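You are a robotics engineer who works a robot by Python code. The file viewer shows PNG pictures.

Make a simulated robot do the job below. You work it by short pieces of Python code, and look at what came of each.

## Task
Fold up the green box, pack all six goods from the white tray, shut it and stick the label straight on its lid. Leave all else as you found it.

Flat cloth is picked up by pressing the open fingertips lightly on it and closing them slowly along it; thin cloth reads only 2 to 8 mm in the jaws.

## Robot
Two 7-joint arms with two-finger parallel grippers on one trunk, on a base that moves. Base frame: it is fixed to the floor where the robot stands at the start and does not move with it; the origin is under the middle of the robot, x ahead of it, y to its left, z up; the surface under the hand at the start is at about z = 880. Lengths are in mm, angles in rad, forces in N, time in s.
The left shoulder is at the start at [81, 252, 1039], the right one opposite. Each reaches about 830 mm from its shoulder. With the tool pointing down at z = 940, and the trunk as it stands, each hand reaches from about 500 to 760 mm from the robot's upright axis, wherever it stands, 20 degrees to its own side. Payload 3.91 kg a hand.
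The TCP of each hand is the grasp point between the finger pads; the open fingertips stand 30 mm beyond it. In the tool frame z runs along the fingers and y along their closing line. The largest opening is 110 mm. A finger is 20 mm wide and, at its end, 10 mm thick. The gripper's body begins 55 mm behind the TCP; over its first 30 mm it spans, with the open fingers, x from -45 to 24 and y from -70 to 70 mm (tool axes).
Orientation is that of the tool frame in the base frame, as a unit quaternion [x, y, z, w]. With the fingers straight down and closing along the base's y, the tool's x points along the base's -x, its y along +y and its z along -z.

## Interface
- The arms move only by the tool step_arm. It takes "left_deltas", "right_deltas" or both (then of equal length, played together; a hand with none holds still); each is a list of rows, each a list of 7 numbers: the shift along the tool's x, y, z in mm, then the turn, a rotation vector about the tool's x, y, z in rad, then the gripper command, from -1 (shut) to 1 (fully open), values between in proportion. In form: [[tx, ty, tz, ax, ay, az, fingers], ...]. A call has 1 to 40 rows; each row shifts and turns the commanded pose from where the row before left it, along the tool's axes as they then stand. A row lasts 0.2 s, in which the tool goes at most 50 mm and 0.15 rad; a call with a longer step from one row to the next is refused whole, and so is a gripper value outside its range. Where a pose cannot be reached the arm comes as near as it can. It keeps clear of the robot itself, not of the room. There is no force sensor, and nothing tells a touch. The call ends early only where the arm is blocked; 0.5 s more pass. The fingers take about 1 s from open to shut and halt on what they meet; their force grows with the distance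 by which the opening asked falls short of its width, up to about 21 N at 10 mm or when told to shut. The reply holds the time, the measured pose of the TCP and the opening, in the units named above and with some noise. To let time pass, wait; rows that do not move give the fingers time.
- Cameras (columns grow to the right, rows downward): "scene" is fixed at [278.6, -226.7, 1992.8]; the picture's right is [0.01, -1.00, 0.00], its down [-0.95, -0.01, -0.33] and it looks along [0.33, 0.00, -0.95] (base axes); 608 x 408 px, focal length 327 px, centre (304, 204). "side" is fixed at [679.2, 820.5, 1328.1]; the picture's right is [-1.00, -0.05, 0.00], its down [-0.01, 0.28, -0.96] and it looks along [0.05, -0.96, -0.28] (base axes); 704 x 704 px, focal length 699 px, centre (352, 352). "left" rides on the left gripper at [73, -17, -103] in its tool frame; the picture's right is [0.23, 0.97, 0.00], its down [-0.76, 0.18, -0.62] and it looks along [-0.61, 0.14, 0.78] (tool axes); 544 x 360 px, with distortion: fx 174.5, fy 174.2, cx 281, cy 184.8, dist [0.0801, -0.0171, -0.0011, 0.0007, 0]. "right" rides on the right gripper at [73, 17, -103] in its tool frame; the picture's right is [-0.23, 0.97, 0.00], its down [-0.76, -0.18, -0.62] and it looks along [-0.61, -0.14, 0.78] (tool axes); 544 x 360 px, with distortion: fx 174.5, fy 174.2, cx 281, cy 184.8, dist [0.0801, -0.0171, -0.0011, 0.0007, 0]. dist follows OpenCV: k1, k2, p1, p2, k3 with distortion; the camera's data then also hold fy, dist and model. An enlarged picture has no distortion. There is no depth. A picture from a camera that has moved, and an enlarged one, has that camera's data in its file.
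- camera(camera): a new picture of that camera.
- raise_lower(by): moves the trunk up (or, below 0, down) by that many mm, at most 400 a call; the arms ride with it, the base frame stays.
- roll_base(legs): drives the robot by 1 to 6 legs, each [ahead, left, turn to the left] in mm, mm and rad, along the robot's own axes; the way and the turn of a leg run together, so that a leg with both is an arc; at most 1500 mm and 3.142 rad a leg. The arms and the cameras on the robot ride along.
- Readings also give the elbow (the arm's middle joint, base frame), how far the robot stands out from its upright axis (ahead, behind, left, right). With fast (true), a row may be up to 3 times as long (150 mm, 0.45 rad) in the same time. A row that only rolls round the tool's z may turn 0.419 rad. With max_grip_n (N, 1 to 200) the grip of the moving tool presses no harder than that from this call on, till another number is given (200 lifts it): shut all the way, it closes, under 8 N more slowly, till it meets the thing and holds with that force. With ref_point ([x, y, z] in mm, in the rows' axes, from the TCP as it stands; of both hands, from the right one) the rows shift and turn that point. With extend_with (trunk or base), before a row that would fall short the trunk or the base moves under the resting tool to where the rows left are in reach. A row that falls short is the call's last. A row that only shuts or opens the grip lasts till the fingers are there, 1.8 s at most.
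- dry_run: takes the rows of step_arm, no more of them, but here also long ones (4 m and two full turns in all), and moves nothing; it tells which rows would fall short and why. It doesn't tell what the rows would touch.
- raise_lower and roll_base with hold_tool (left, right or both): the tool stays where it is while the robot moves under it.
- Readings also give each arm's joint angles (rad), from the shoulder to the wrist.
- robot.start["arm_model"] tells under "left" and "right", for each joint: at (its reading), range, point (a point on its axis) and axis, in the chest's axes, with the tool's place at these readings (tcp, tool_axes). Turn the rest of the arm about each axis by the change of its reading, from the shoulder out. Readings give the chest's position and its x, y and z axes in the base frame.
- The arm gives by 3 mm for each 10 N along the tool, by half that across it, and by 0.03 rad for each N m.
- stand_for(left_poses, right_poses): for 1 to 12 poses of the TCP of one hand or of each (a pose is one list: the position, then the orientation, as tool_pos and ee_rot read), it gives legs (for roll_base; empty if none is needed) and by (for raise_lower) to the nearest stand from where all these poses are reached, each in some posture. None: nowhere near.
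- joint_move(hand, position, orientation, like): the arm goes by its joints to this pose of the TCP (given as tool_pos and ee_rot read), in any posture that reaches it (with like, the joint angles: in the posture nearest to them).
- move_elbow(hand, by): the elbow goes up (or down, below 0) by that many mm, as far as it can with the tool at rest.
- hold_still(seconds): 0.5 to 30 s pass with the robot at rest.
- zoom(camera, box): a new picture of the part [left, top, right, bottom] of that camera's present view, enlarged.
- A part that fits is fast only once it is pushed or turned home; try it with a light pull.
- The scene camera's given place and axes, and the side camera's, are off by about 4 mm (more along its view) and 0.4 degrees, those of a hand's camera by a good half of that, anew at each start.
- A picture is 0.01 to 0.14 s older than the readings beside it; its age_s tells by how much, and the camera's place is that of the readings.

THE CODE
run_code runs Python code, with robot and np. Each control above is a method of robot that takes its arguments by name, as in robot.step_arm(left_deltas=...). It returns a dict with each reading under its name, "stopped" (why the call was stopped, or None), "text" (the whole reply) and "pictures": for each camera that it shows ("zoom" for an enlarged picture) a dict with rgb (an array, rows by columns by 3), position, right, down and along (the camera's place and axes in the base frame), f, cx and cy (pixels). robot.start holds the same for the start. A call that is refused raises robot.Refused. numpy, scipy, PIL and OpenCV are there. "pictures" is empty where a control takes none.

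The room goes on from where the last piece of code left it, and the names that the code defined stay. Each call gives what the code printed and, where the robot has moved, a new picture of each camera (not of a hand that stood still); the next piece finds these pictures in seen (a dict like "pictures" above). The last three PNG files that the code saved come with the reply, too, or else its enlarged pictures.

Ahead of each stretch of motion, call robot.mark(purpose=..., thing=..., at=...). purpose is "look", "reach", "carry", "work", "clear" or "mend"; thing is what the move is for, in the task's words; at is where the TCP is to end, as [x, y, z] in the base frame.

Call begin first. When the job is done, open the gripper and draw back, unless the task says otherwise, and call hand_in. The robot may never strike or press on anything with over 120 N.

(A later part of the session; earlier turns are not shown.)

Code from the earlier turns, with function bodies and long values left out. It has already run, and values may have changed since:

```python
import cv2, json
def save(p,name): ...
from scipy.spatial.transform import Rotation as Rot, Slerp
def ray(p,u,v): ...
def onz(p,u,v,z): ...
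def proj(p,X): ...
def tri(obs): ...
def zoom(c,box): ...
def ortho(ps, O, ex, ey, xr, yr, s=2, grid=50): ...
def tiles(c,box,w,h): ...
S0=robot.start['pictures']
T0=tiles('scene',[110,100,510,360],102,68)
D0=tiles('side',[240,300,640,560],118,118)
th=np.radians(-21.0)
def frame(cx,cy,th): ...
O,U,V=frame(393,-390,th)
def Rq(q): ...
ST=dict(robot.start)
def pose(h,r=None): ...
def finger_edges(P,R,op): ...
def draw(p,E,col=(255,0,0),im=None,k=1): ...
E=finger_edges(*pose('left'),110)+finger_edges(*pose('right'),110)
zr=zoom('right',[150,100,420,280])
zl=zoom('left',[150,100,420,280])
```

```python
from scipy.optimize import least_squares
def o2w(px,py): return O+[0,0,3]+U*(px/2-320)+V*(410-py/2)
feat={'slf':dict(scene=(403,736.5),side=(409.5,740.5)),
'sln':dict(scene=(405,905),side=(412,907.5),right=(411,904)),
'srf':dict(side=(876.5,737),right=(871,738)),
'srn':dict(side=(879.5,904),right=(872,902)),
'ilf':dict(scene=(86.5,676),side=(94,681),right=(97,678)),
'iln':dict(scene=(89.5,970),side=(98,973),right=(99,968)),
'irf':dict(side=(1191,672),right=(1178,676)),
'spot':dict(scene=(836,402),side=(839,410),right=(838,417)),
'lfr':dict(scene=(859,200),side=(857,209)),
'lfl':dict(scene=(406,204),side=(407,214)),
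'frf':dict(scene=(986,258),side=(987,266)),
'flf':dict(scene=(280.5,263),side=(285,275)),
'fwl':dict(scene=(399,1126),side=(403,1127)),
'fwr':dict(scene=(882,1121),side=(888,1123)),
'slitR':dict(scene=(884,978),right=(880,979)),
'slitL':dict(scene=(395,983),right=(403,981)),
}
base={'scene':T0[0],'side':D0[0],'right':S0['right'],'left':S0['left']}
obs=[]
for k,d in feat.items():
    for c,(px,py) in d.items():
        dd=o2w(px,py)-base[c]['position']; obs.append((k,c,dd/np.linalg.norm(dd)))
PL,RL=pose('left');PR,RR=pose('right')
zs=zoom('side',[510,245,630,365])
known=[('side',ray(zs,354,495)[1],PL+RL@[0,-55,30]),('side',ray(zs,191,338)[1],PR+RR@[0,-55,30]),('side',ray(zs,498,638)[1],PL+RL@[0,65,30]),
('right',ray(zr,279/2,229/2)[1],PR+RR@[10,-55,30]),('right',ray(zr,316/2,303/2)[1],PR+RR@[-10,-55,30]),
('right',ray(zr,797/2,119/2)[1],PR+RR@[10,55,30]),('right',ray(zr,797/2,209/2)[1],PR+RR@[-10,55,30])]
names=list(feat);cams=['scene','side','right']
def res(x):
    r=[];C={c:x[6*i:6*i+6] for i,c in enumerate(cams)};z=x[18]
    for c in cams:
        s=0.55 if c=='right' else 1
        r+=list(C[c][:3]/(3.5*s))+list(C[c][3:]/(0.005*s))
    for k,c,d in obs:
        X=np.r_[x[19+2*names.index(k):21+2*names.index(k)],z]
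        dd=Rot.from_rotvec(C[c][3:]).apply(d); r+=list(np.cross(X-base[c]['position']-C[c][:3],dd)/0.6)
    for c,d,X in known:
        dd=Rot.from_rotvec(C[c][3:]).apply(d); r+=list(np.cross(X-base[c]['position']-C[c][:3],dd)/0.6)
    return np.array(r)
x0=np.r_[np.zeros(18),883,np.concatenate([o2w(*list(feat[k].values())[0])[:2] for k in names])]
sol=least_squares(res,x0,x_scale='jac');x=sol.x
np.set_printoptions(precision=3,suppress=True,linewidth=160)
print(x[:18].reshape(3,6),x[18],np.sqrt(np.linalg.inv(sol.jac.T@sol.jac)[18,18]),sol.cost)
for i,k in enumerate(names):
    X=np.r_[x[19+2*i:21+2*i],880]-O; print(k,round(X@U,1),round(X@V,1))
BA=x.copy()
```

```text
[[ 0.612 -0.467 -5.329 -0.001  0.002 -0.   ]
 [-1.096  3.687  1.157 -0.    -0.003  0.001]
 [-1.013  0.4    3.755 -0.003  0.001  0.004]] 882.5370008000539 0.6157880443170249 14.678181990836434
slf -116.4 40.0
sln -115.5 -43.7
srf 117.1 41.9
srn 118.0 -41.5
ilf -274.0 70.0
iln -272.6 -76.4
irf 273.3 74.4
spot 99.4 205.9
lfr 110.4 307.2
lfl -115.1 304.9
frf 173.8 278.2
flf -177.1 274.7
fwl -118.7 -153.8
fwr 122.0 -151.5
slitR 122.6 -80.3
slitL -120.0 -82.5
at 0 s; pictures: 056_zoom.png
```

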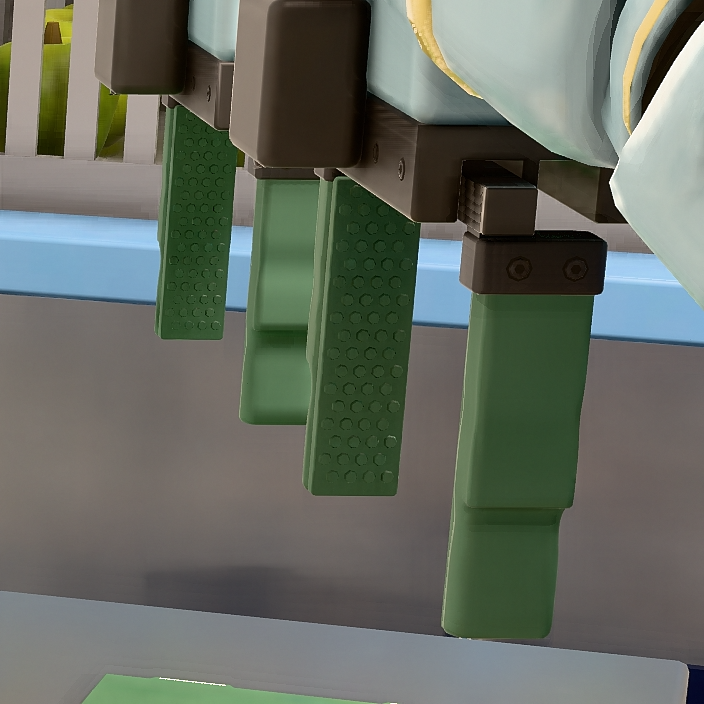

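```python
CORR={'scene':BA[0:6].copy(),'side':BA[6:12].copy()}
def fix(p,c):
    p=dict(p)
    if c in CORR:
        Rr=Rot.from_rotvec(CORR[c][3:])
        p['position']=np.array(p['position'])+CORR[c][:3]
        for k in ('right','down','along'):
            v=np.array(p[k],float); p[k]=Rr.apply(v/np.linalg.norm(v))
    return p
def zoom(c,box): return fix(robot.zoom(camera=c,box=[int(b) for b in box])['pictures']['zoom'],c)
def cam(c): return fix(robot.camera(camera=c)['pictures'][c],c)
T0f=[fix(p,'scene') for p in T0]; D0f=[fix(p,'side') for p in D0]
Oc=O+0.8*U-0.8*V
O,U,V=frame(Oc[0],Oc[1],np.radians(-20.48)); print(O,U,V)
save(ortho(T0f,O+[0,0,2.7],U,V,[-290,10],[-165,165],s=3.5,grid=10),'a.png')
save(ortho(T0f,O+[0,0,2.7],U,V,[-290,10],[65,395],s=3.5,grid=10),'b.png')
AM=robot.start['arm_model']
def fk(h,q,CP,CA,allp=False):
    m=AM[h];Rm=np.eye(3);t=np.zeros(3);pts=[];axs=[]
    for i in range(7):
        a=np.array(m['axis'][i]);a=a/np.linalg.norm(a);p=np.array(m['point'][i])
        pts.append(CP+CA@(Rm@p+t));axs.append(CA@Rm@a)
        Ri=Rot.from_rotvec(a*(q[i]-m['at'][i])).as_matrix()
        t=Rm@(p-Ri@p)+t;Rm=Rm@Ri
    P=CP+CA@(Rm@np.array(m['tcp'])+t);R=CA@Rm@np.array(m['tool_axes']).T
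    return (P,R,np.array(pts),np.array(axs)) if allp else (P,R)
CP=np.array(ST['chest position']);CA=np.array(ST['chest axes']).T
for h in ('left','right'):
    P,R,pts,axs=fk(h,ST[h+'_joint angles'],CP,CA,True);print(P,R,pts)
    print(fk(h,np.zeros(7),np.zeros(3),np.eye(3),True))
```

```text
[ 391.966 -390.46   880.   ] [-0.35  -0.937  0.   ] [ 0.937 -0.35   0.   ]
[ 427.557  -64.716 1121.556] [[-1.     0.001 -0.001]
 [ 0.001  1.    -0.002]
 [ 0.001 -0.002 -1.   ]] [[  81.156  182.3   1038.728]
 [  81.156  252.3   1038.728]
 [ 173.42   247.6   1076.695]
 [ 383.077  208.932 1175.22 ]
 [ 416.555  125.248 1224.68 ]
 [ 427.728  -64.434 1311.571]
 [ 427.672  -64.515 1256.6  ]]
(array([  19.989,  252.132, -830.092]), array([[-1., -0.,  0.],
       [-0.,  1.,  0.],
       [-0.,  0., -1.]]), array([[  20.   ,  182.   ,    0.   ],
       [  20.   ,  252.   ,    0.   ],
       [  19.985,  251.992,  -99.88 ],
       [  49.974,  252.013, -332.812],
       [  19.962,  252.021, -431.145],
       [  19.993,  252.047, -640.08 ],
       [  20.016,  252.077, -695.05 ]]), array([[ 0., -1.,  0.],
       [ 1.,  0.,  0.],
       [-0., -0.,  1.],
       [-0., -1., -0.],
       [-0., -0.,  1.],
       [ 0., -1., -0.],
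       [-0., -0.,  1.]]))
[ 387.018 -422.952 1082.544] [[-1.     0.    -0.   ]
 [ 0.001  1.    -0.001]
 [ 0.    -0.001 -1.   ]] [[  81.156 -181.7   1038.728]
 [  81.156 -251.7   1038.728]
 [  81.968 -340.447 1084.429]
 [ 111.376 -542.014 1201.325]
 [ 205.844 -519.839 1235.229]
 [ 387.14  -422.813 1272.531]
 [ 387.058 -422.853 1217.56 ]]
(array([  19.741, -251.969, -830.033]), array([[-1.,  0., -0.],
       [ 0.,  1.,  0.],
       [ 0., -0., -1.]]), array([[  20.   , -182.   ,    0.   ],
       [  20.   , -252.   ,    0.   ],
       [  20.002, -252.04 ,  -99.826],
       [  49.919, -252.028, -332.771],
       [  19.868, -251.995, -431.067],
       [  19.817, -252.007, -640.048],
       [  19.754, -251.974, -695.019]]), array([[ 0., -1.,  0.],
       [-1.,  0.,  0.],
       [-0.,  0., -1.],
       [-0., -1., -0.],
       [-0.,  0., -1.],
       [-0., -1., -0.],
       [-0.,  0., -1.]]))
at 0 s; pictures: a.png, b.png
```

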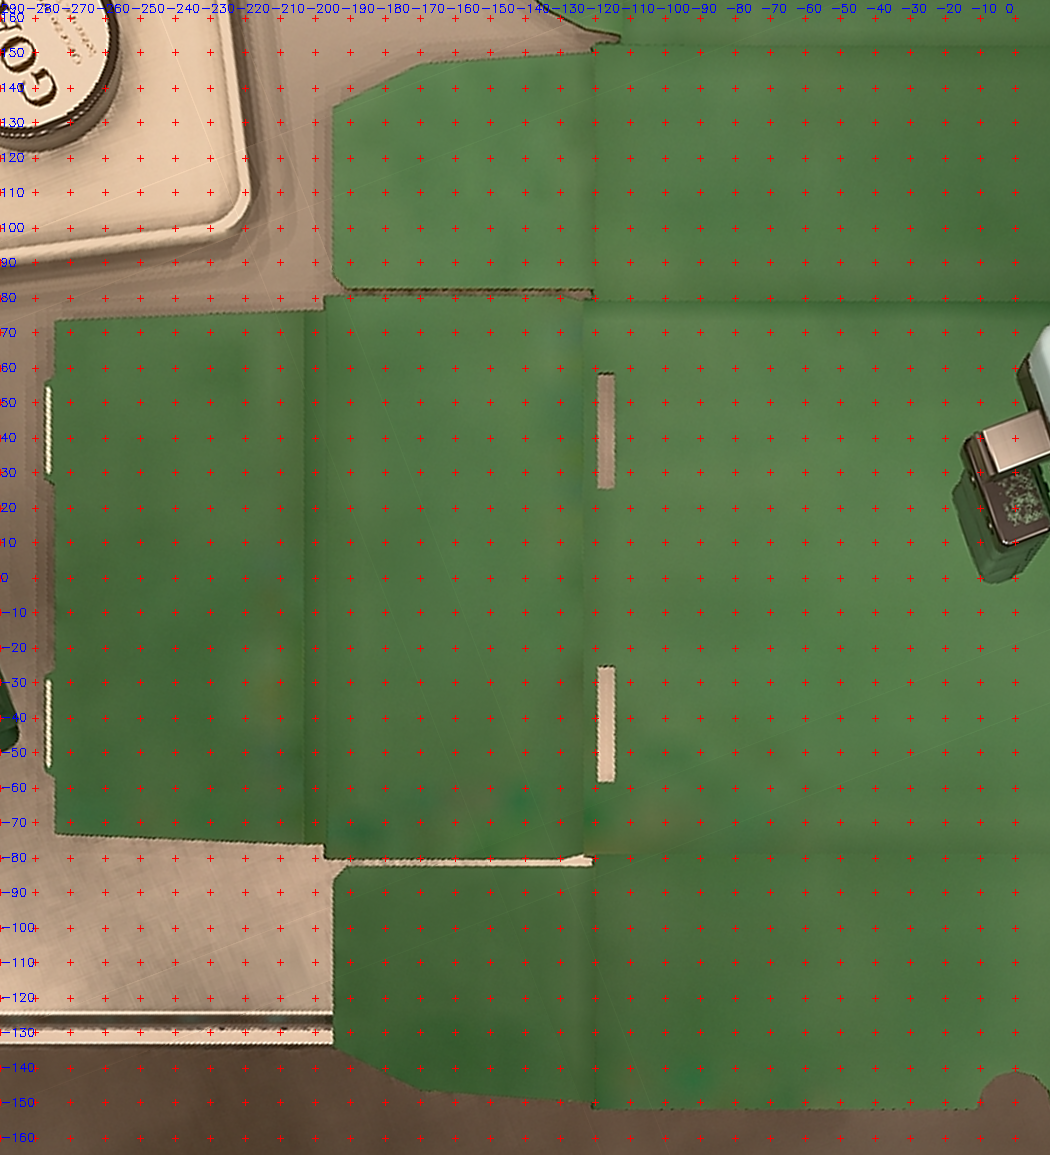

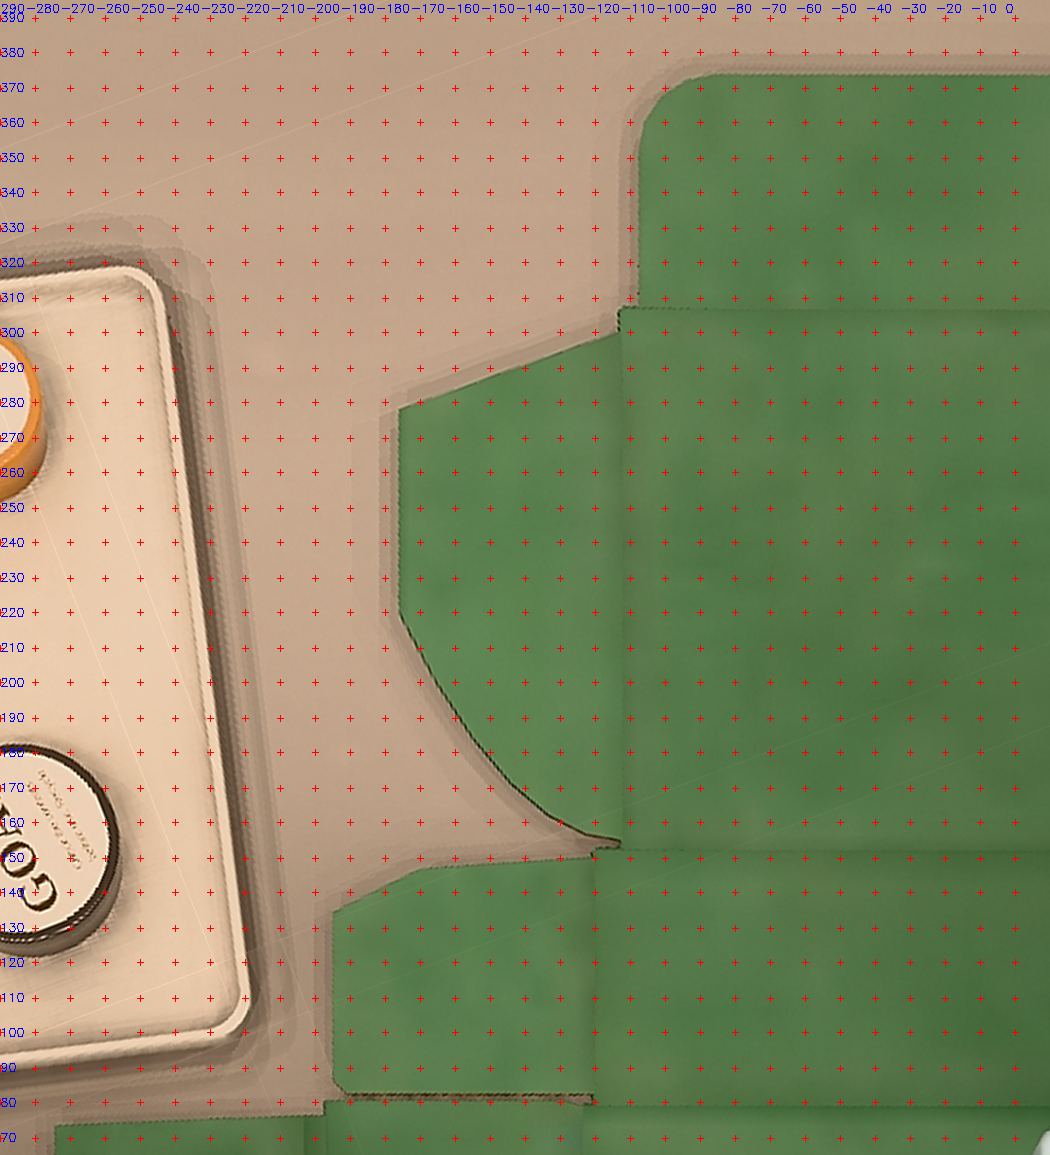

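```python
W=np.array([0,0,1.])
def Bm(): return np.stack([U,V,W],1)
def b2w(p): return O+Bm()@np.asarray(p,float)
def w2b(p): return Bm().T@(np.asarray(p,float)-O)
def unit(v): v=np.asarray(v,float); return v/np.linalg.norm(v)
def ori(z,x=None,y=None):
    # tool orientation in box axes from finger direction z and a hint for x or y
    z=unit(z)
    if x is not None:
        x=np.asarray(x,float); x=unit(x-z*(x@z)); y=np.cross(z,x)
    else:
        y=np.asarray(y,float); y=unit(y-z*(y@z)); x=np.cross(y,z)
    return np.stack([x,y,z],1)
def P7(p,Rb): return list(np.round(b2w(p),1))+list(np.round(Rot.from_matrix(Bm()@Rb).as_quat(),4))
print(w2b([0,0,880]))
DN=ori([0,0,-1],x=[0,-1,0])
def sf(L,R):
    kw={}
    if L: kw['left_poses']=[[float(a) for a in P7(*p)] for p in L]
    if R: kw['right_poses']=[[float(a) for a in P7(*p)] for p in R]
    r=robot.stand_for(**kw); print(r['text'])
sf([([-60,0,33],DN),([-290,0,30],DN)],[([60,0,33],DN),([290,0,30],DN),([60,-160,30],DN)])
sf([([-60,0,33],DN),([-300,278,40],DN),([-524,245,40],DN)],None)
sf(None,[([140,300,30],DN)])
r=robot.dry_run(right_deltas=[[0,0,100,0,0,0,1],[0,0,50,0,0,0,1],[100,0,0,0,0,0,1],[100,0,0,0,0,0,1],[100,0,0,0,0,0,1]]);print(r['text'])
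r=robot.dry_run(right_deltas=[[0,0,100,0,0,0,1],[0,0,50,0,0,0,1],[-100,0,0,0,0,0,1],[-100,0,0,0,0,0,1],[-100,0,0,0,0,0,1],[-100,0,0,0,0,0,1]]);print(r)
```

```text
[-228.64  -503.806    0.   ]
legs: [[0.0, -75.0, 0.0], [0.0, 0.0, -0.524]]
by: 0.0
legs: [[75.0, 0.0, 0.0], [0.0, 0.0, -1.047]]
by: 0.0
legs: [[75.0, -75.0, 0.0], [0.0, 0.0, 0.262]]
by: 0.0
right hand would fall short: row 4, 5 (row 4: joint 4, 6 at its end (1 is at the shoulder); short by 61.0 mm and 0.0 rad; the last pose is in reach with the trunk moved by -150.0 mm; with extend_with the robot looks for a place from which the rows are in reach)
{'stopped': None, 'text': 'right hand would fall short: row 5, 6 (row 5: joint 2 at its end (1 is at the shoulder); short by 8.0 mm and 0.0 rad; no clear posture reaches the last pose from here; it does with the base 200.0 mm ahead and 0.0 to the left; with extend_with the robot looks for a place from which the rows are in reach)', 'right hand would fall short': 'row 5, 6 (row 5: joint 2 at its end (1 is at the shoulder); short by 8.0 mm and 0.0 rad; no clear posture reaches the last pose from here; it does with the base 200.0 mm ahead and 0.0 to the left; with extend_with the robot looks for a place from which the rows are in reach)', 'pictures': {}}
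at 0 s; pictures: scene, side
```

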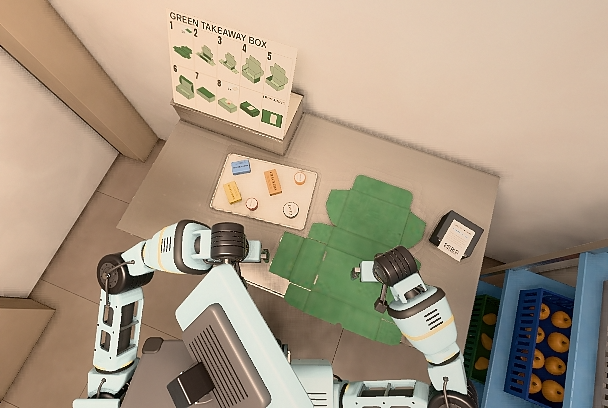

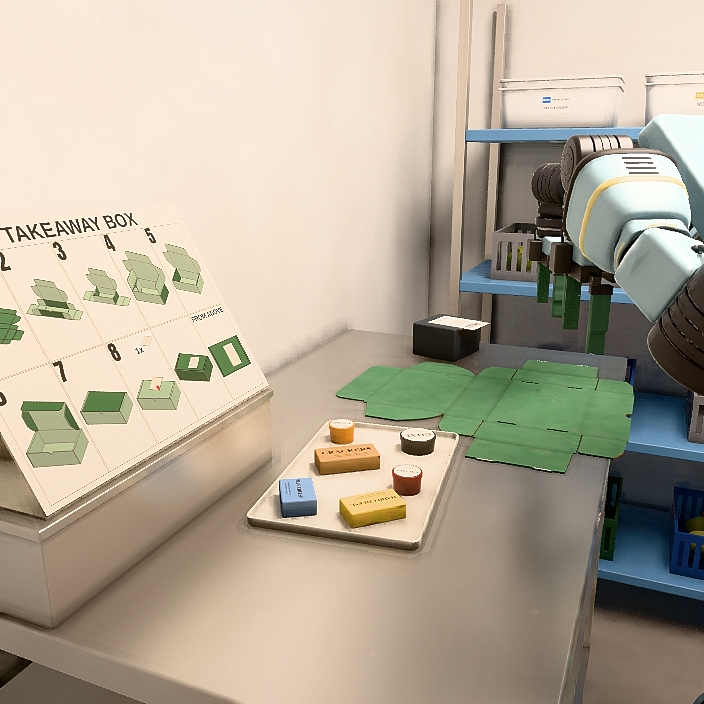

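```python
def rv(a): return Rot.from_rotvec(a).as_matrix()
def rodr(a,t):
    K=np.array([[0,-a[2],a[1]],[a[2],0,-a[0]],[-a[1],a[0],0]]);return np.eye(3)+np.sin(t)*K+(1-np.cos(t))*K@K
LIM=np.array(AM['left']['range'])
def fk0(h,q):
    s=1 if h=='left' else -1
    R1=rodr([0,-1,0],q[0]);R2=R1@rodr([s,0,0],q[1]);R3=R2@rodr([0,0,1],q[2]);R4=R3@rodr([0,-1,0],q[3])
    R5=R4@rodr([0,0,1],q[4]);R6=R5@rodr([0,-1,0],q[5]);R7=R6@rodr([0,0,1],q[6])
    S=np.array([20,252*s,0.]);E=S+R3@[30,0,-333];Wr=E+R4@[-30,0,-307];P=Wr+R7@[0,0,-190]
    return S,E,Wr,P,R7@np.diag([-1,1,-1])
def ik_all(h,P,R,n=72):
    # P,R in chest axes; all postures over the elbow circle
    s=1 if h=='left' else -1
    S=np.array([20,252*s,0.]);Wr=P-190*R[:,2];d=np.linalg.norm(Wr-S)
    l1=np.hypot(30,333);l2=np.hypot(30,307)
    c=(d*d-l1*l1-l2*l2)/(2*l1*l2)
    if abs(c)>1: return []
    q4=np.arccos(c)+np.arctan(30/333)+np.arctan(30/307)
    e0=np.array([30,0,-333.]);w0=e0+rodr([0,-1,0],q4)@[-30,0,-307]
    def fr(a,b):
        a=unit(a);b=unit(b-a*(a@b));return np.stack([a,b,np.cross(a,b)],1)
    F0=fr(w0,e0);a=unit(Wr-S);b0=unit(np.array([0,0,-1.])-a*(-a[2]))
    out=[]
    for ps in np.linspace(-np.pi,np.pi,n,endpoint=False):
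        R3=fr(a,rodr(a,ps)@b0)@F0.T
        e=Rot.from_matrix(R3).as_euler('YXZ')
        for (y,x,z) in (e,(e[0]+np.pi,np.pi-e[1],e[2]+np.pi)):
            wr=lambda t:(t+np.pi)%(2*np.pi)-np.pi
            q1,q2,q3=wr(-y),wr(s*x),wr(z)
            Mw=(R3@rodr([0,-1,0],q4)).T@R@np.diag([-1,1,-1])
            f=Rot.from_matrix(Mw).as_euler('ZYZ')
            for (a5,a6,a7) in (f,(f[0]+np.pi,-f[1],f[2]+np.pi)):
                q=np.array([q1,q2,q3,q4,wr(a5),-a6,wr(a7)])
                m=np.minimum(q-LIM[:,0],LIM[:,1]-q).min()
                if m>0: out.append((m,q,S+R3@e0))
    return out
print(fk0('left',np.array(ST['left_joint angles']))[3],AM['left']['tcp'])
def chest_b(ru,rv_,hd=0):
    # chest pose in box axes for a robot at (ru,rv_) heading hd (0 = along +v)
    A=np.stack([[-np.sin(hd),np.cos(hd),0],[-np.cos(hd),-np.sin(hd),0],[0,0,1]],1)
    return np.array([ru,rv_,-880.])+A@[64,0,1049.8],A@CA
def best(h,tip,Rb,stand,show=True):
    cp,ca=chest_b(*stand);P=np.array(tip,float)-30*Rb[:,2]
    sol=ik_all(h,ca.T@(P-cp),ca.T@Rb)
    res={}
    for m,q,E in sol:
        Eb=cp+ca@E
        if Eb[2]<90: continue
        k=q[5]>0
        if k not in res or m>res[k][0]: res[k]=(m,q,Eb)
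    if show:
        for k in (True,False):
            if k in res: print('   ',h,'+' if k else '-',round(res[k][0],2),res[k][1].round(2),res[k][2].round(0))
        if not res: print('   ',h,'NONE')
    return res
def sl(az,a):
    # finger direction: slanted by a (deg) from straight down toward azimuth az (0=+v, 90=+u)
    az,a=np.radians(az),np.radians(a);return np.array([np.sin(a)*np.sin(az),np.sin(a)*np.cos(az),-np.cos(a)])
stand=(-70,-505)
tests=[('hold','left',[-50,0,3],ori(sl(0,0),x=[0,-1,0])),
('hold slant','left',[-70,0,3],ori(sl(50,35),x=[-.7,-.7,0])),
('front lift','right',[60,-150,-15],ori(sl(0,25),x=[0,-1,0])),
('front lift side','right',[60,-150,-15],ori(sl(-45,35),x=[.7,-.7,0])),
('front end','right',[60,-50,55],ori(sl(-20,35),x=[.3,-.9,0])),
('lid edge','right',[115,250,0],ori(sl(0,0),x=[1,-.3,0])),
('flap edge','right',[125,235,0],ori(sl(0,0),x=[0,-1,0])),
('flap edge sl','right',[125,235,0],ori(sl(0,30),x=[0,-1,0])),
('lid side','right',[110,200,60],ori(sl(-80,60),y=[0,1,0])),
('lid side2','right',[110,200,60],ori(sl(-80,60),y=[0,-1,0])),
('lid side up','right',[110,40,120],ori(sl(-80,60),y=[0,1,0])),
('lid side up2','right',[110,40,120],ori(sl(-80,60),y=[0,-1,0])),
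('side R','right',[230,0,0],DN),('side L','left',[-230,0,0],DN),
('pinch front L','left',[-70,-79,40],ori(sl(0,0),x=[-1,0,0])),('pinch front R','right',[70,-79,40],ori(sl(0,0),x=[1,0,0])),
('honey','left',[-300,278,10],ori(sl(0,20),x=[0,-1,0])),('blue','left',[-524,245,10],ori(sl(0,20),x=[0,-1,0])),
('label','right',[270,225,60],ori(sl(10,90),y=[0,0,1])),('label2','right',[270,225,60],ori(sl(10,90),y=[0,0,-1])),
('label on','right',[0,-45,90],ori(sl(0,90),y=[0,0,1])),('label on2','right',[0,-45,90],ori(sl(0,90),y=[0,0,-1]))]
for n,h,t,Rb in tests: print(n);best(h,t,Rb,stand)
```

```text
[262.766 -64.878 260.838] [262.6, -65.1, 260.7]
hold
    left + 0.51 [ 2.41  0.15 -1.71  1.51 -1.31  1.49 -1.81] [-341. -100.  239.]
    left - 0.51 [ 2.41  0.15 -1.71  1.51  1.83 -1.49  1.33] [-341. -100.  239.]
hold slant
    left + 0.44 [ 1.94  0.51 -1.25  2.08 -2.    1.35 -2.4 ] [-461. -126.  101.]
    left - 0.44 [ 1.94  0.51 -1.25  2.08  1.14 -1.35  0.74] [-461. -126.  101.]
front lift
    right NONE
front lift side
    right NONE
front end
    right + 0.08 [-0.05  2.47 -0.88  2.44  1.79  0.87  1.66] [ 371. -245.  368.]
    right - 0.08 [-0.05  2.47 -0.88  2.44 -1.36 -0.87 -1.48] [ 371. -245.  368.]
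lid edge
    right NONE
flap edge
    right NONE
flap edge sl
    right + 0.69 [2.28 0.49 1.68 1.26 1.83 1.18 2.31] [ 314. -119.  192.]
    right - 0.75 [ 2.22  0.5   1.58  1.26 -1.24 -1.23 -0.82] [ 315. -118.  178.]
lid side
    right + 0.8 [2.15 0.62 1.52 0.9  0.62 1.21 1.39] [ 352. -137.  159.]
    right - 0.68 [ 1.98  0.59  1.1   0.9  -2.18 -1.32 -1.87] [ 344. -134.  122.]
lid side2
    right + 0.8 [ 2.15  0.62  1.52  0.9   0.62  1.21 -1.75] [ 352. -137.  159.]
    right - 0.68 [ 1.98  0.59  1.1   0.9  -2.18 -1.32  1.27] [ 344. -134.  122.]
lid side up
    right + 0.74 [2.14 1.09 1.33 1.77 0.8  1.01 0.94] [ 464. -244.  162.]
    right - 0.68 [ 1.89  1.04  1.    1.77 -2.18 -1.12 -2.3 ] [ 456. -236.  124.]
lid side up2
    right + 0.74 [ 2.14  1.09  1.33  1.77  0.8   1.01 -2.2 ] [ 464. -244.  162.]
    right - 0.74 [ 1.79  1.    0.86  1.77 -2.11 -1.18  0.8 ] [ 450. -231.  106.]
side R
    right + 0.43 [2.44 0.99 1.75 1.86 1.41 1.58 2.28] [ 443. -223.  212.]
    right - 0.43 [ 2.44  0.99  1.75  1.86 -1.74 -1.58 -0.86] [ 443. -223.  212.]
side L
    left + 0.51 [ 2.46  0.64 -1.77  1.83 -1.34  1.49 -1.99] [-498. -151.  237.]
    left - 0.51 [ 2.46  0.64 -1.77  1.83  1.8  -1.49  1.15] [-498. -151.  237.]
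pinch front L
    left + 0.06 [ 2.91  0.14 -2.07  1.83 -0.86  1.12  2.9 ] [-341. -171.  376.]
    left - 0.45 [ 2.52  0.25 -1.65  1.83  1.91 -1.49 -0.03] [-376. -115.  274.]
pinch front R
    right + 0.14 [ 2.81  0.61  1.99  2.08  1.11  1.32 -2.86] [ 352. -188.  323.]
    right - 0.42 [ 2.55  0.67  1.69  2.08 -1.9  -1.54  0.19] [ 366. -165.  261.]
honey
    left + 0.21 [ 2.27  0.25 -1.63  0.58 -1.6   1.31 -2.79] [-374.  -96.  193.]
    left - 0.55 [ 2.14  0.23 -1.18  0.58  1.13 -1.44  0.32] [-369.  -93.  166.]
blue
    left + 0.48 [2.4  0.08 2.07 0.58 1.21 1.21 2.51] [-375. -101.  223.]
    left - 0.55 [ 2.11  0.58 -1.07  0.58  1.16 -1.45 -0.05] [-481. -130.  160.]
label
    right - 0.37 [ 2.39  0.87  2.2   1.79  0.2  -1.1   2.61] [ 421. -194.  196.]
label2
    right - 0.72 [ 2.1   0.95  1.79  1.79  0.24 -1.05 -0.29] [ 436. -208.  140.]
label on
    right NONE
label on2
    right NONE
at 0 s; pictures: none, as the robot has not moved
```

```python
def Ru(deg): return rodr([1,0,0],np.radians(deg))
def Rv(deg): return rodr([0,1,0],np.radians(deg))
def Rw(deg): return rodr([0,0,1],np.radians(deg))
def lidpose(phi,lid,u=-160,r=85):
    hinge=np.array([u,79,1.4])+Ru(phi)@[0,73,0]
    return hinge+Ru(lid)@[0,r,-1.2], Ru(lid)@ori([0,0,-1],x=[1,0,0])
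FR=ori([-0.25,np.tan(np.radians(25)),-1],x=[0,-np.cos(np.radians(25)),-np.sin(np.radians(25))])
tests=[('hold','left',[-55,5,3],DN),('front lift','right',[70,-150,-20],FR),('front end','right',[70,-60,50],FR),
('hold R','right',[40,0,3],DN),
('lid0','left',*lidpose(0,0)),('lid45','left',*lidpose(45,45)),('lid90','left',*lidpose(90,90)),('lid110/75','left',*lidpose(110,75)),('lid105','left',*lidpose(105,105)),
('back ear R','right',[170,110,20],DN),('side R','right',[230,0,0],DN),('side L','left',[-230,0,0],DN),
('honey','left',[-300,278,10],ori(sl(0,15),x=[0,-1,0])),('blue','left',[-524,245,10],ori(sl(-10,15),x=[0,-1,0])),('put','left',[80,40,10],ori(sl(0,15),x=[0,-1,0])),
('label','right',[270,225,60],ori(sl(10,90),y=[0,0,-1])),('label d','right',[270,225,60],ori(sl(-25,90),y=[0,0,-1])),
('label on','right',[0,-45,90],ori(sl(0,80),y=[0,0,-1])),('label on d','right',[0,-45,90],ori(sl(-35,80),y=[0,0,-1]))]
for stand in [(-70,-505,np.radians(-12))]:
    print(stand)
    for n,h,t,Rb in tests: print(n);best(h,t,Rb,stand)
save(zoom('scene',[100,208,400,408]),'a.png')
```

```text
(-70, -505, np.float64(-0.20943951023931956))
hold
    left + 0.49 [ 2.41  0.47 -1.7   1.76 -1.35  1.52 -1.67] [-358.  -53.  234.]
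    left - 0.49 [ 2.41  0.47 -1.7   1.76  1.79 -1.52  1.48] [-358.  -53.  234.]
front lift
    right NONE
front end
    right + 0.32 [2.61 0.6  1.76 2.19 1.62 1.11 1.75] [ 408. -253.  280.]
    right - 0.32 [ 2.61  0.6   1.76  2.19 -1.52 -1.11 -1.4 ] [ 408. -253.  280.]
hold R
    right + 0.53 [2.43 0.2  1.74 1.51 1.29 1.47 2.07] [ 295. -172.  244.]
    right - 0.53 [ 2.43  0.2   1.74  1.51 -1.85 -1.47 -1.07] [ 295. -172.  244.]
lid0
    left + 0.47 [ 2.37  0.24 -2.01  0.6  -1.14  1.54 -1.06] [-285.  -45.  217.]
    left - 0.47 [ 2.37  0.24 -2.01  0.6   2.01 -1.54  2.08] [-285.  -45.  217.]
lid45
    left + 0.52 [ 2.37  0.74 -1.52  1.8  -2.13  1.48 -0.31] [-442.  -77.  216.]
    left - 0.3 [ 2.04  0.66 -1.07  1.8   0.81 -1.71  2.66] [-422.  -63.  139.]
lid90
    left + 0.05 [ 2.89  0.57 -2.33  2.46 -2.81  1.75  0.65] [-411. -114.  337.]
    left - 0.06 [ 1.89  0.78 -1.29  2.46 -0.11 -1.85  2.93] [-457.  -85.   98.]
lid110/75
    left + 0.09 [ 2.19  0.8  -1.41  2.43 -2.74  1.86 -0.03] [-461.  -81.  172.]
    left - 0.09 [ 2.64  0.78 -1.88  2.43  0.56 -1.71 -2.87] [-461. -102.  269.]
lid105
    left NONE
back ear R
    right + 0.4 [2.36 0.21 1.7  0.97 1.36 1.61 2.61] [ 301. -168.  222.]
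    right - 0.49 [ 2.48  0.18  1.96  0.97 -2.02 -1.49 -0.5 ] [ 292. -173.  252.]
side R
    right + 0.48 [2.49 0.62 1.86 1.63 1.31 1.47 2.4 ] [ 416. -245.  244.]
    right - 0.48 [ 2.49  0.62  1.86  1.63 -1.83 -1.47 -0.75] [ 416. -245.  244.]
side L
    left + 0.45 [ 2.48  0.98 -1.77  2.05 -1.38  1.55 -1.89] [-513. -123.  220.]
    left - 0.45 [ 2.48  0.98 -1.77  2.05  1.76 -1.55  1.26] [-513. -123.  220.]
honey
    left + 0.35 [ 2.31  0.66 -1.67  0.94 -1.59  1.41 -2.65] [-417.  -63.  199.]
    left - 0.61 [ 2.36  0.65 -1.78  0.94  1.63 -1.36  0.49] [-416.  -64.  209.]
blue
    left + 0.56 [2.39 0.16 1.79 0.87 1.38 1.31 2.32] [-315.  -47.  227.]
    left - 0.6 [ 2.35  0.99 -1.7   0.87  1.56 -1.4   0.09] [-512. -118.  194.]
put
    left + 0.47 [ 2.39  0.07 -1.68  1.42 -1.59  1.51 -1.59] [-226.  -56.  233.]
    left - 0.47 [ 2.39  0.07 -1.68  1.42  1.55 -1.51  1.55] [-226.  -56.  233.]
label
    right - 0.96 [ 1.91  0.61  1.51  1.56  0.26 -0.91 -0.1 ] [ 415. -238.   91.]
label d
    right + 1.03 [ 1.94  0.75  1.52  1.33 -1.    0.14  1.14] [ 447. -268.  103.]
    right - 0.93 [ 2.01  0.75  1.64  1.33  1.92 -0.19 -1.85] [ 448. -265.  118.]
label on
    right + 0.12 [ 2.82 -0.05  2.09  2.39  2.55  1.71  2.25] [ 207. -205.  350.]
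    right - 0.12 [ 2.82 -0.05  2.09  2.39 -0.59 -1.71 -0.89] [ 207. -205.  350.]
label on d
    right - 0.04 [ 2.89  0.31  2.41  2.48  0.24 -1.06 -0.9 ] [ 328. -247.  358.]
at 0 s; pictures: a.png
```

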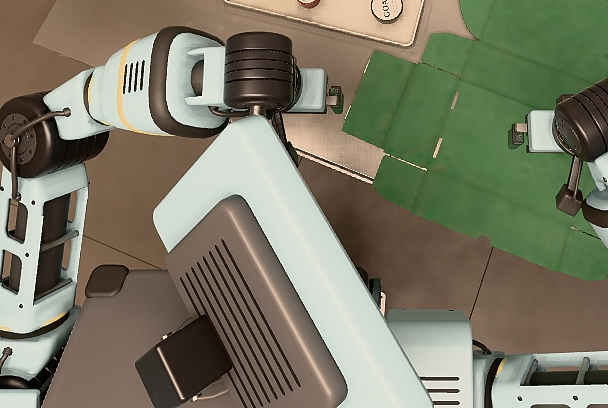

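```python
def upd(r):
    for k,v in r.items():
        if k not in ('pictures','text'): ST[k]=v
    if r.get('stopped'): print('STOPPED',r['stopped'])
    return r
def leg_to(u,v,hd):
    x,y,h=ST['robot x, y, heading'];T=b2w([u,v,0])[:2];H=np.arctan2(V[1],V[0])+np.radians(hd)
    t=H-h;d=rodr([0,0,1],-h)[:2,:2]@(T-[x,y])
    M=np.eye(2) if abs(t)<1e-6 else np.array([[np.sin(t),-(1-np.cos(t))],[1-np.cos(t),np.sin(t)]])/t
    a,l=np.linalg.solve(M,d);return [float(a),float(l),float(t)]
def mark(purpose,thing,at): robot.mark(purpose=purpose,thing=thing,at=[float(round(a,1)) for a in b2w(at)])
leg=leg_to(-60,-515,-15);print(leg)
mark('reach','green box',[-65,5,33])
r=upd(robot.roll_base(legs=[leg]));print(r['text'])
x,y,h=ST['robot x, y, heading'];print(w2b([x,y,880]),np.degrees(h)+20.48)
```

```text
[-19.79837755436242, -172.61518433513683, -0.6232428186075881]
clock: 2.0
left_tool_pos: [238.4, -457.1, 1121.2]
left_ee_rot: [0.306, 0.952, 0.001, 0.0]
left_opening: 110.0
left_joint angles: [2.548, -0.049, -1.185, 1.316, -1.251, 2.0, -1.63]
left_elbow: [362.7, -210.3, 1174.4]
right_tool_pos: [-3.6, -724.6, 1082.4]
right_ee_rot: [0.306, 0.952, 0.001, 0.002]
right_opening: 110.1
right_joint angles: [0.571, 2.042, 0.419, 1.902, 2.157, -1.751, 0.492]
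right_elbow: [-295.6, -661.8, 1198.8]
trunk travel left (down, up): [-300.0, 214.0]
robot x, y, heading: [-71.5, -157.4, -0.621]
stands out: [478.0, 316.0, 311.0, 623.0]
chest position: [-19.9, -192.2, 1050.2]
chest axes: [[0.6779, -0.4841, -0.5533], [0.5821, 0.8131, 0.0018], [0.449, -0.3233, 0.833]]
[ -56.172 -515.716    0.   ] -15.100679077624125
at 2 s; pictures: scene, right, left, side
```

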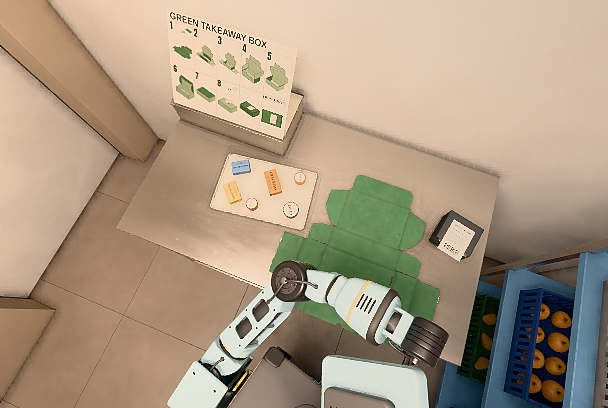

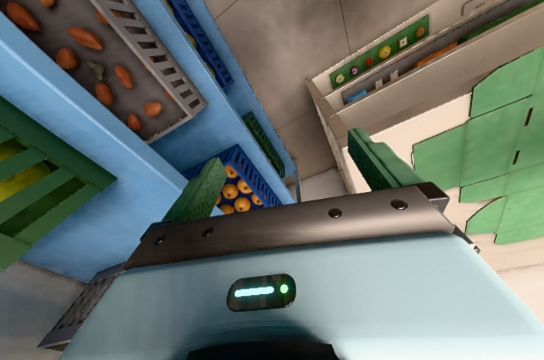

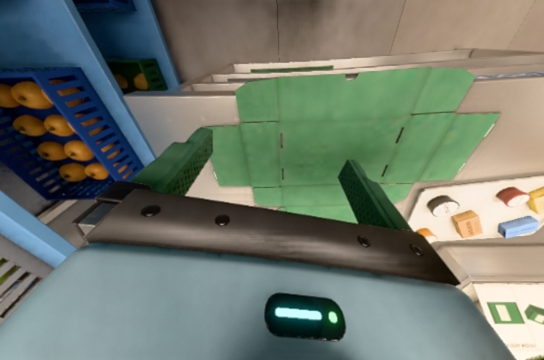

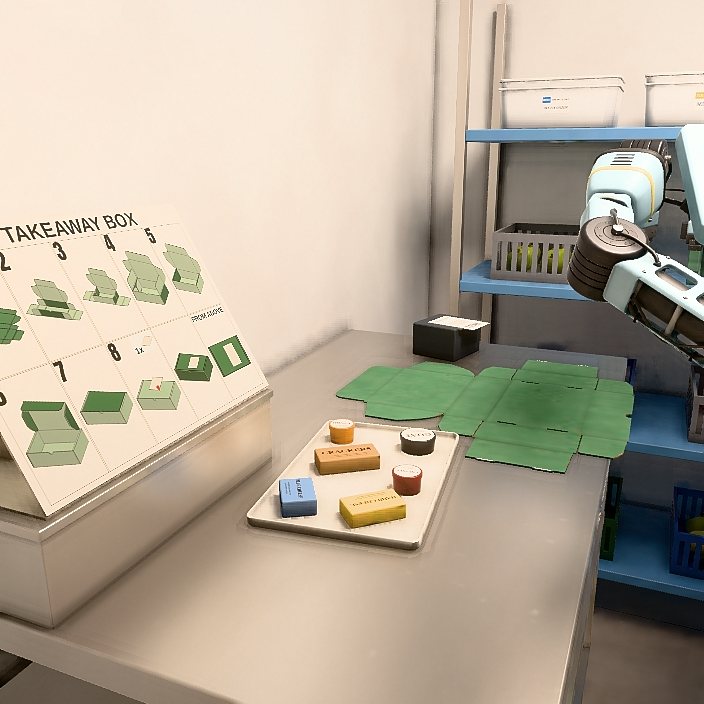

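```python
TH=2.7
def T4(R=np.eye(3),t=(0,0,0)):
    M=np.eye(4);M[:3,:3]=R;M[:3,3]=t;return M
def hinge(p,ax,deg):
    R=rodr(ax,np.radians(deg));p=np.array([p[0],p[1],TH/2]);return T4(R,p-R@p)
A0=dict(front=0,back=0,lid=0,tuck=0,flapL=0,flapR=0,efL=0,efR=0,ebL=0,ebR=0,sideL=0,sideR=0,inL=0,inR=0,u=0,v=0,yaw=0)
def panels(A):
    A={**A0,**A};G=T4(Rw(A['yaw']),[A['u'],A['v'],0]);Pn={}
    Pn['floor']=(G,[(-123.3,-79),(123.3,-79),(123.3,79),(-123.3,79)])
    F=G@hinge((0,-79),[-1,0,0],A['front']);Bk=G@hinge((0,79),[1,0,0],A['back'])
    Pn['front']=(F,[(-120.5,-79),(120.5,-79),(120.5,-152),(-120.5,-152)])
    Pn['back']=(Bk,[(-120.5,79),(120.5,79),(120.5,152),(-120.5,152)])
    L=Bk@hinge((0,152),[1,0,0],A['lid']);Pn['lid']=(L,[(-112.7,152),(112.7,152),(112.7,306.5),(-112.7,306.5)])
    Pn['tuck']=(L@hinge((0,306.5),[1,0,0],A['tuck']),[(-107.5,306.5),(107.5,306.5),(107.5,352),(105.5,361),(101,368),(94,372),(86,373.5),(-86,373.5),(-94,372),(-101,368),(-105.5,361),(-107.5,352)])
    for n,s in (('L',-1),('R',1)):
        ax=[0,-s,0];m=lambda pts,t=1:[(s*a,t*b) for a,b in pts]
        ear=[(120.5,82.3),(191.5,82.3),(195,86),(195,134.5),(170,147),(120.5,150)]
        Pn['ef'+n]=(F@hinge((s*120.5,0),ax,A['ef'+n]),m(ear,-1));Pn['eb'+n]=(Bk@hinge((s*120.5,0),ax,A['eb'+n]),m(ear))
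        Pn['flap'+n]=(L@hinge((s*112.7,0),ax,A['flap'+n]),m([(112.7,154.5),(123,157),(133,162),(144,171),(155,184),(165,200),(176,220),(176,278),(112.7,300)]))
        Sd=G@hinge((s*123.3,0),ax,A['side'+n]);Pn['side'+n]=(Sd,m([(123.3,-80.3),(197.5,-80.3),(197.5,80.3),(123.3,80.3)]))
        Sp=Sd@hinge((s*197.5,0),ax,A['in'+n]/2);Pn['sp'+n]=(Sp,m([(197.5,-76.5),(203,-76.5),(203,76.5),(197.5,76.5)]))
        Pn['in'+n]=(Sp@hinge((s*203,0),ax,A['in'+n]/2),m([(203,-76.5),(274.3,-73.3),(274.3,-57),(277,-55),(277,-29),(274.3,-27),(274.3,27),(277,29),(277,55),(274.3,57),(274.3,73.3),(203,76.5)]))
        for t in (-1,1): Pn['slot'+n+str(t)]=(G,m([(114.5,25.5),(119.5,25.5),(119.5,58.5),(114.5,58.5)],t))
    return Pn
def ppt(A,name,u,v,w=TH/2): return (panels(A)[name][0]@[u,v,w,1])[:3]
def box_edges(A,w=TH,only=None):
    E=[]
    for n,(M,pts) in panels(A).items():
        if only and n not in only: continue
        X=[b2w((M@[a,b,w,1])[:3]) for a,b in pts]
        E+=[(X[i],X[(i+1)%len(X)]) for i in range(len(X))]
    return E
pl=robot.camera(camera='left')['pictures']['left'];pr=robot.camera(camera='right')['pictures']['right']
save(draw(pl,box_edges({}),k=2.5),'a.png');save(draw(pr,box_edges({}),k=2.5),'b.png')
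print(pl.keys())
```

```text
dict_keys(['position', 'right', 'down', 'along', 'f', 'cx', 'cy', 'fy', 'dist', 'model', 'age_s', 'rgb'])
at 2 s; pictures: a.png, b.png
```

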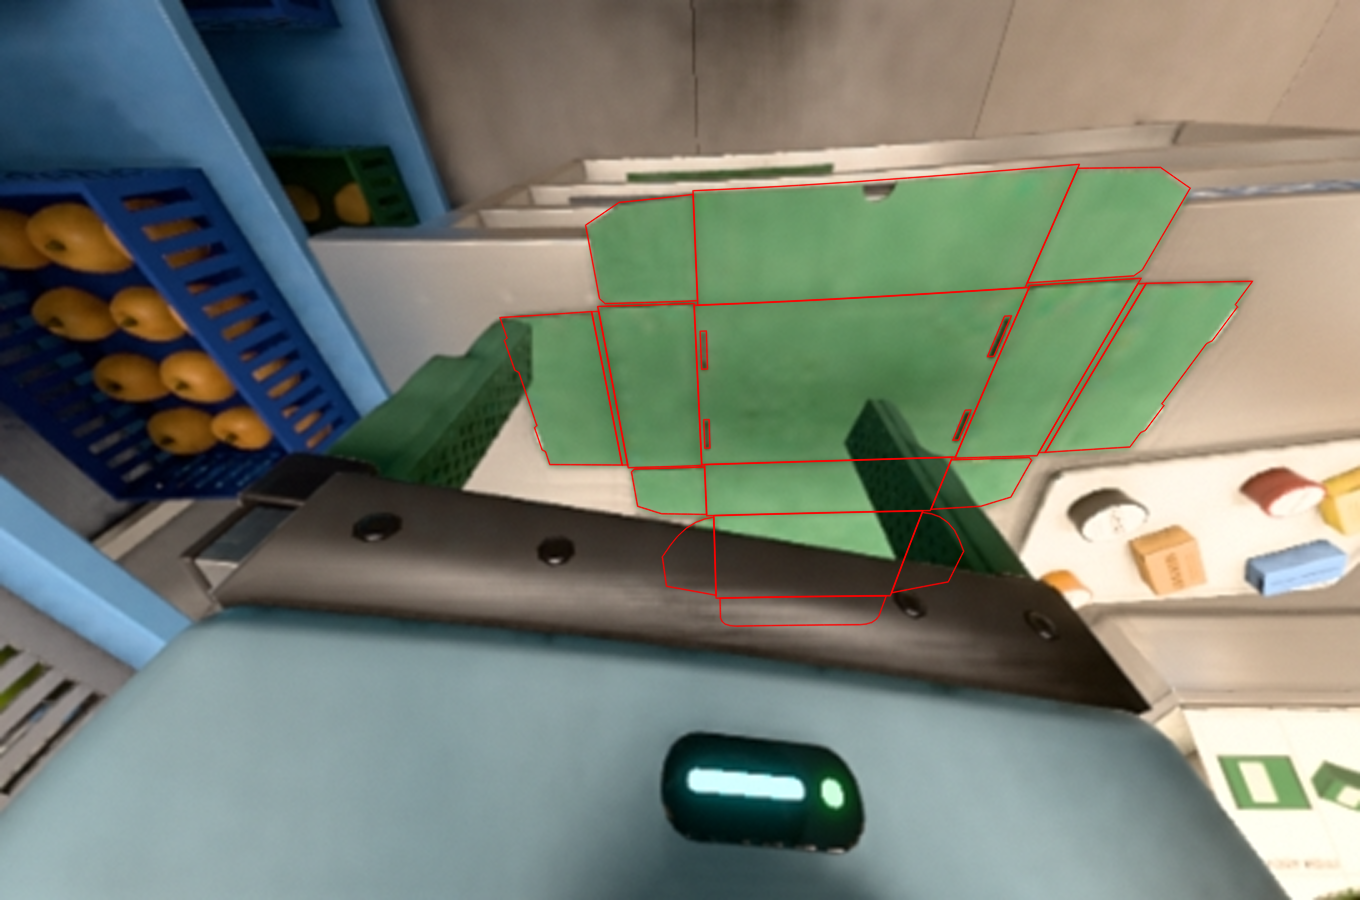

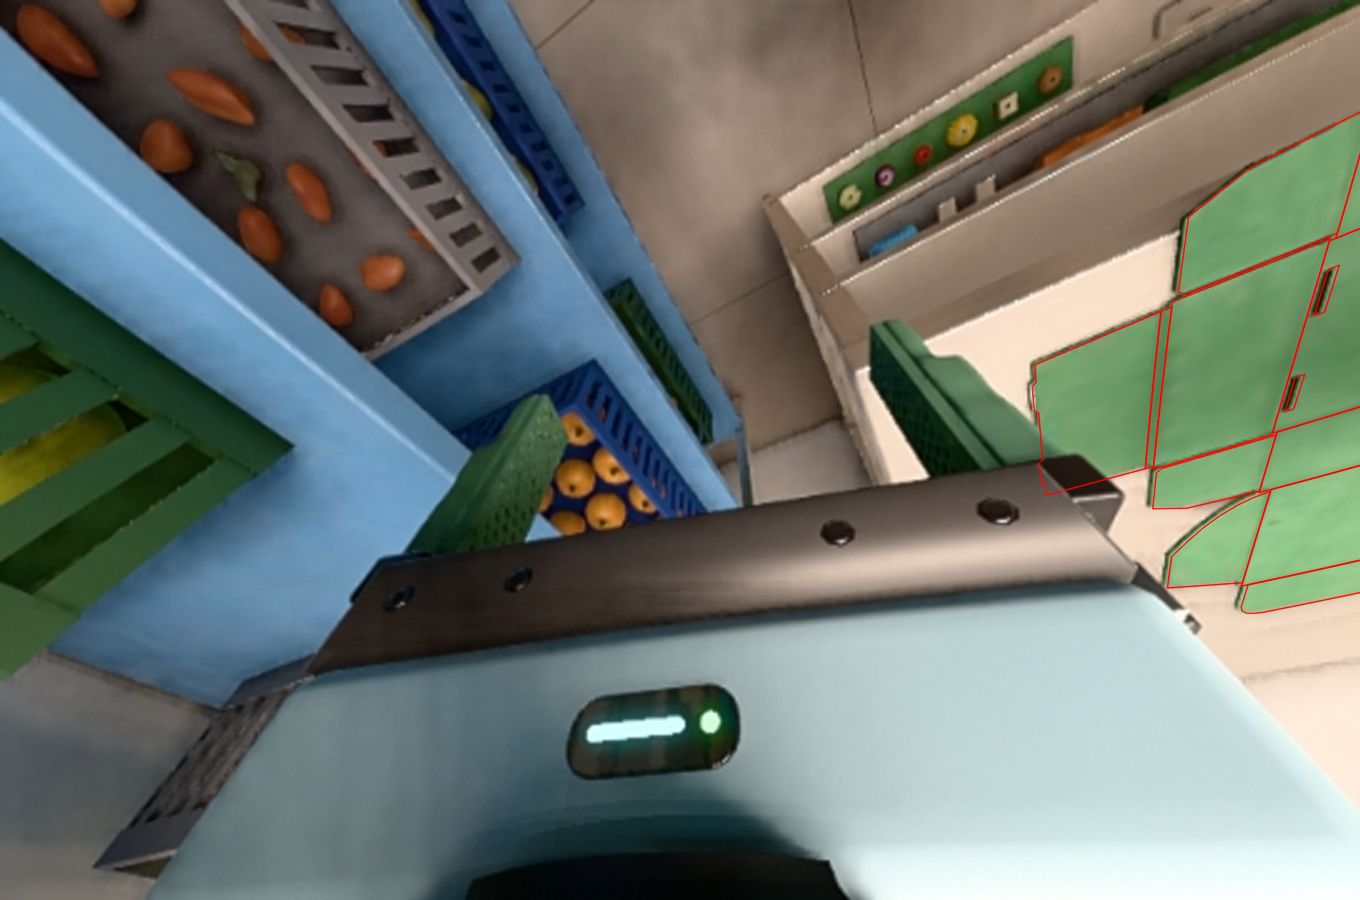

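```python
from scipy.interpolate import PchipInterpolator, CubicSpline
# hand camera corrections kept in tool axes
HC={'right':(RR.T@BA[12:15],RR.T@BA[15:18]),'left':(np.zeros(3),np.zeros(3))}
_fix=fix
def fix(p,c):
    if c in HC:
        R=pose(c)[1];CORR[c]=np.r_[R@HC[c][0],R@HC[c][1]]
    return _fix(p,c)
def avg_pose(h,n=6):
    Ps=[];qs=[]
    for i in range(n):
        r=robot.camera(camera='scene')
        if h+'_tool_pos' not in r: return pose(h)
        Ps.append(r[h+'_tool_pos']);qs.append(r[h+'_ee_rot'])
    return np.mean(Ps,0),Rot.from_quat(qs).mean().as_matrix()
def tipb(P,R): return w2b(P+30*R[:,2]),Bm().T@R
CMD={};GR={'left':1.,'right':1.}
for h in ('left','right'): CMD[h]=avg_pose(h);print(h,CMD[h][0],tipb(*CMD[h]))
def cur(h): t,R=tipb(*CMD[h]);return t,R,GR[h]
def op(mm): return float(np.clip(mm/55-1,-1,1))
def flow(keys,n=None,vmax=40,wmax=0.125,ease=(True,True),smooth=True):
    # keys: list of (tip,R,grip); smooth path through them; returns poses after the first
    Ps=np.array([k[0] for k in keys],float);Rs=Rot.from_matrix([k[1] for k in keys]);Gs=np.array([k[2] for k in keys],float)
    dl=np.linalg.norm(np.diff(Ps,axis=0),axis=1);da=(Rs[:-1].inv()*Rs[1:]).magnitude()
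    s=np.r_[0,np.cumsum(np.maximum(np.maximum((dl+30*da)/vmax,da/wmax),1e-3))]
    fp=PchipInterpolator(s,Ps) if smooth and len(keys)>2 else (lambda t:np.stack([np.interp(t,s,Ps[:,i]) for i in range(3)],-1))
    if n is None: n=int(np.ceil(s[-1]+0.9*sum(ease)))
    n=max(n,1);w=np.ones(n)
    if ease[0] and n>2: w[0]=0.35;w[1]=min(w[1],0.75)
    if ease[1] and n>2: w[-1]=0.35;w[-2]=min(w[-2],0.75)
    t=np.minimum(np.cumsum(w)/w.sum()*s[-1],s[-1]);Rr=Slerp(s,Rs)(t).as_matrix();Pp=fp(t)
    return [(Pp[i],Rr[i],float(np.interp(t[i],s,Gs))) for i in range(n)]
def rows_of(h,path):
    P,R=CMD[h];rows=[]
    for t,Rb,g in path:
        R2=Bm()@Rb;P2=b2w(t)-30*R2[:,2]
        rows.append([float(a) for a in np.r_[R.T@(P2-P),Rot.from_matrix(R.T@R2).as_rotvec(),g]]);P,R=P2,R2
    return rows,(P,R)
def pad(path,n,h=None,front=False):
    if front: return [cur(h)]*(n-len(path))+list(path)
    return list(path)+[path[-1]]*(n-len(path))
def report():
    for h in ('left','right'):
        t,R=tipb(*pose(h));c,Rc,_=cur(h)
        print(h,'tip',t.round(1),'err',(t-c).round(1),'rot err',Rot.from_matrix(R@Rc.T).as_rotvec().round(3),'open',ST[h+'_opening'],'q',np.round(ST[h+'_joint angles'],2),'elbow',w2b(ST[h+'_elbow']).round(0))
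def go(L=None,R=None,dry=False,quiet=False,**kw):
    n=max(len(L or []),len(R or []));args={};end={}
    for h,p in (('left',L),('right',R)):
        if p:
            p=pad(p,n);rows,e=rows_of(h,p);args[h+'_deltas']=rows;end[h]=(e,p[-1][2])
            a=np.array(rows);m1=np.linalg.norm(a[:,:3],axis=1).max();m2=np.linalg.norm(a[:,3:6],axis=1).max()
            if dry: print(h,n,'rows, max',round(m1,1),round(m2,3))
    if dry:
        t=robot.dry_run(**args)['text'];print(t);return t
    r=upd(robot.step_arm(**args,**kw))
    for h,(e,g) in end.items(): CMD[h]=e;GR[h]=g
    extra=[l for l in r['text'].split('\n') if l.split(':')[0] not in robot.start]
    if extra: print(extra)
    if not quiet: report()
    return r
al=np.radians(25)
FR=ori([-0.08,np.tan(al),-1],x=[0,-np.cos(al),-np.sin(al)])
def front_tip(phi,u=62,bias=1.0):
    f=np.radians(phi);hv=np.array([-79,1.35]);d=np.array([-np.cos(f),np.sin(f)]);nout=np.array([-np.sin(f),-np.cos(f)])
    if phi<=65: c=hv+(73+bias)*d+1.35*nout+17*np.array([np.sin(al),-np.cos(al)])
    else: c=hv+(56+bias)*d+1.35*nout
    c=c+10*np.array([-np.cos(al),-np.sin(al)])
    return np.array([u,c[0],c[1]])
HOLD=np.array([-65,5,2.7])
Lp=flow([cur('left'),(HOLD+[15,-10,70],DN,1),(HOLD+[0,0,8],DN,1)],ease=(True,False))+flow([(HOLD+[0,0,8],DN,1),(HOLD+[0,0,-4],DN,1)],n=3,ease=(False,False))
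t0=front_tip(0)+[0,-4,-3]
Rp=flow([cur('right'),(t0+[90,-40,70],FR,-1),(t0+[10,-18,0],FR,-1),(t0,FR,-1)])
print(len(Lp),len(Rp),t0)
go(Lp,Rp,dry=True)
push=[(front_tip(p),FR,-1) for p in np.linspace(0,105,13)]
go(Lp,Rp+push,dry=True)
```

```text
left [ 238.4 -457.1 1121.2] (array([ 116.098, -120.547,  211.2  ]), array([[-0.261, -0.965, -0.002],
       [-0.965,  0.261, -0.   ],
       [ 0.001,  0.002, -1.   ]]))
right [  -3.6 -724.6 1082.4] (array([ 451.356, -253.538,  172.4  ]), array([[-0.261, -0.965, -0.002],
       [-0.965,  0.261,  0.004],
       [-0.003,  0.003, -1.   ]]))
12 14 [  62.    -158.879  -22.633]
left 14 rows, max 43.0 0.041
right 14 rows, max 44.2 0.058
right hand would fall short: row 8, 9, 10, 11, 12 (row 8: joint 4 at its end (1 is at the shoulder); short by 7.0 mm and 0.017 rad; another posture of the arm reaches the last pose; with extend_with the robot looks for a place from which the rows are in reach)
left 27 rows, max 43.0 0.041
right 27 rows, max 44.2 0.058
right hand would fall short: row 8, 9, 10, 11, 12 (row 8: joint 4 at its end (1 is at the shoulder); short by 7.0 mm and 0.017 rad; the last pose is in reach with the trunk moved by 50.0 mm; with extend_with the robot looks for a place from which the rows are in reach)
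at 2 s; pictures: scene, side
```

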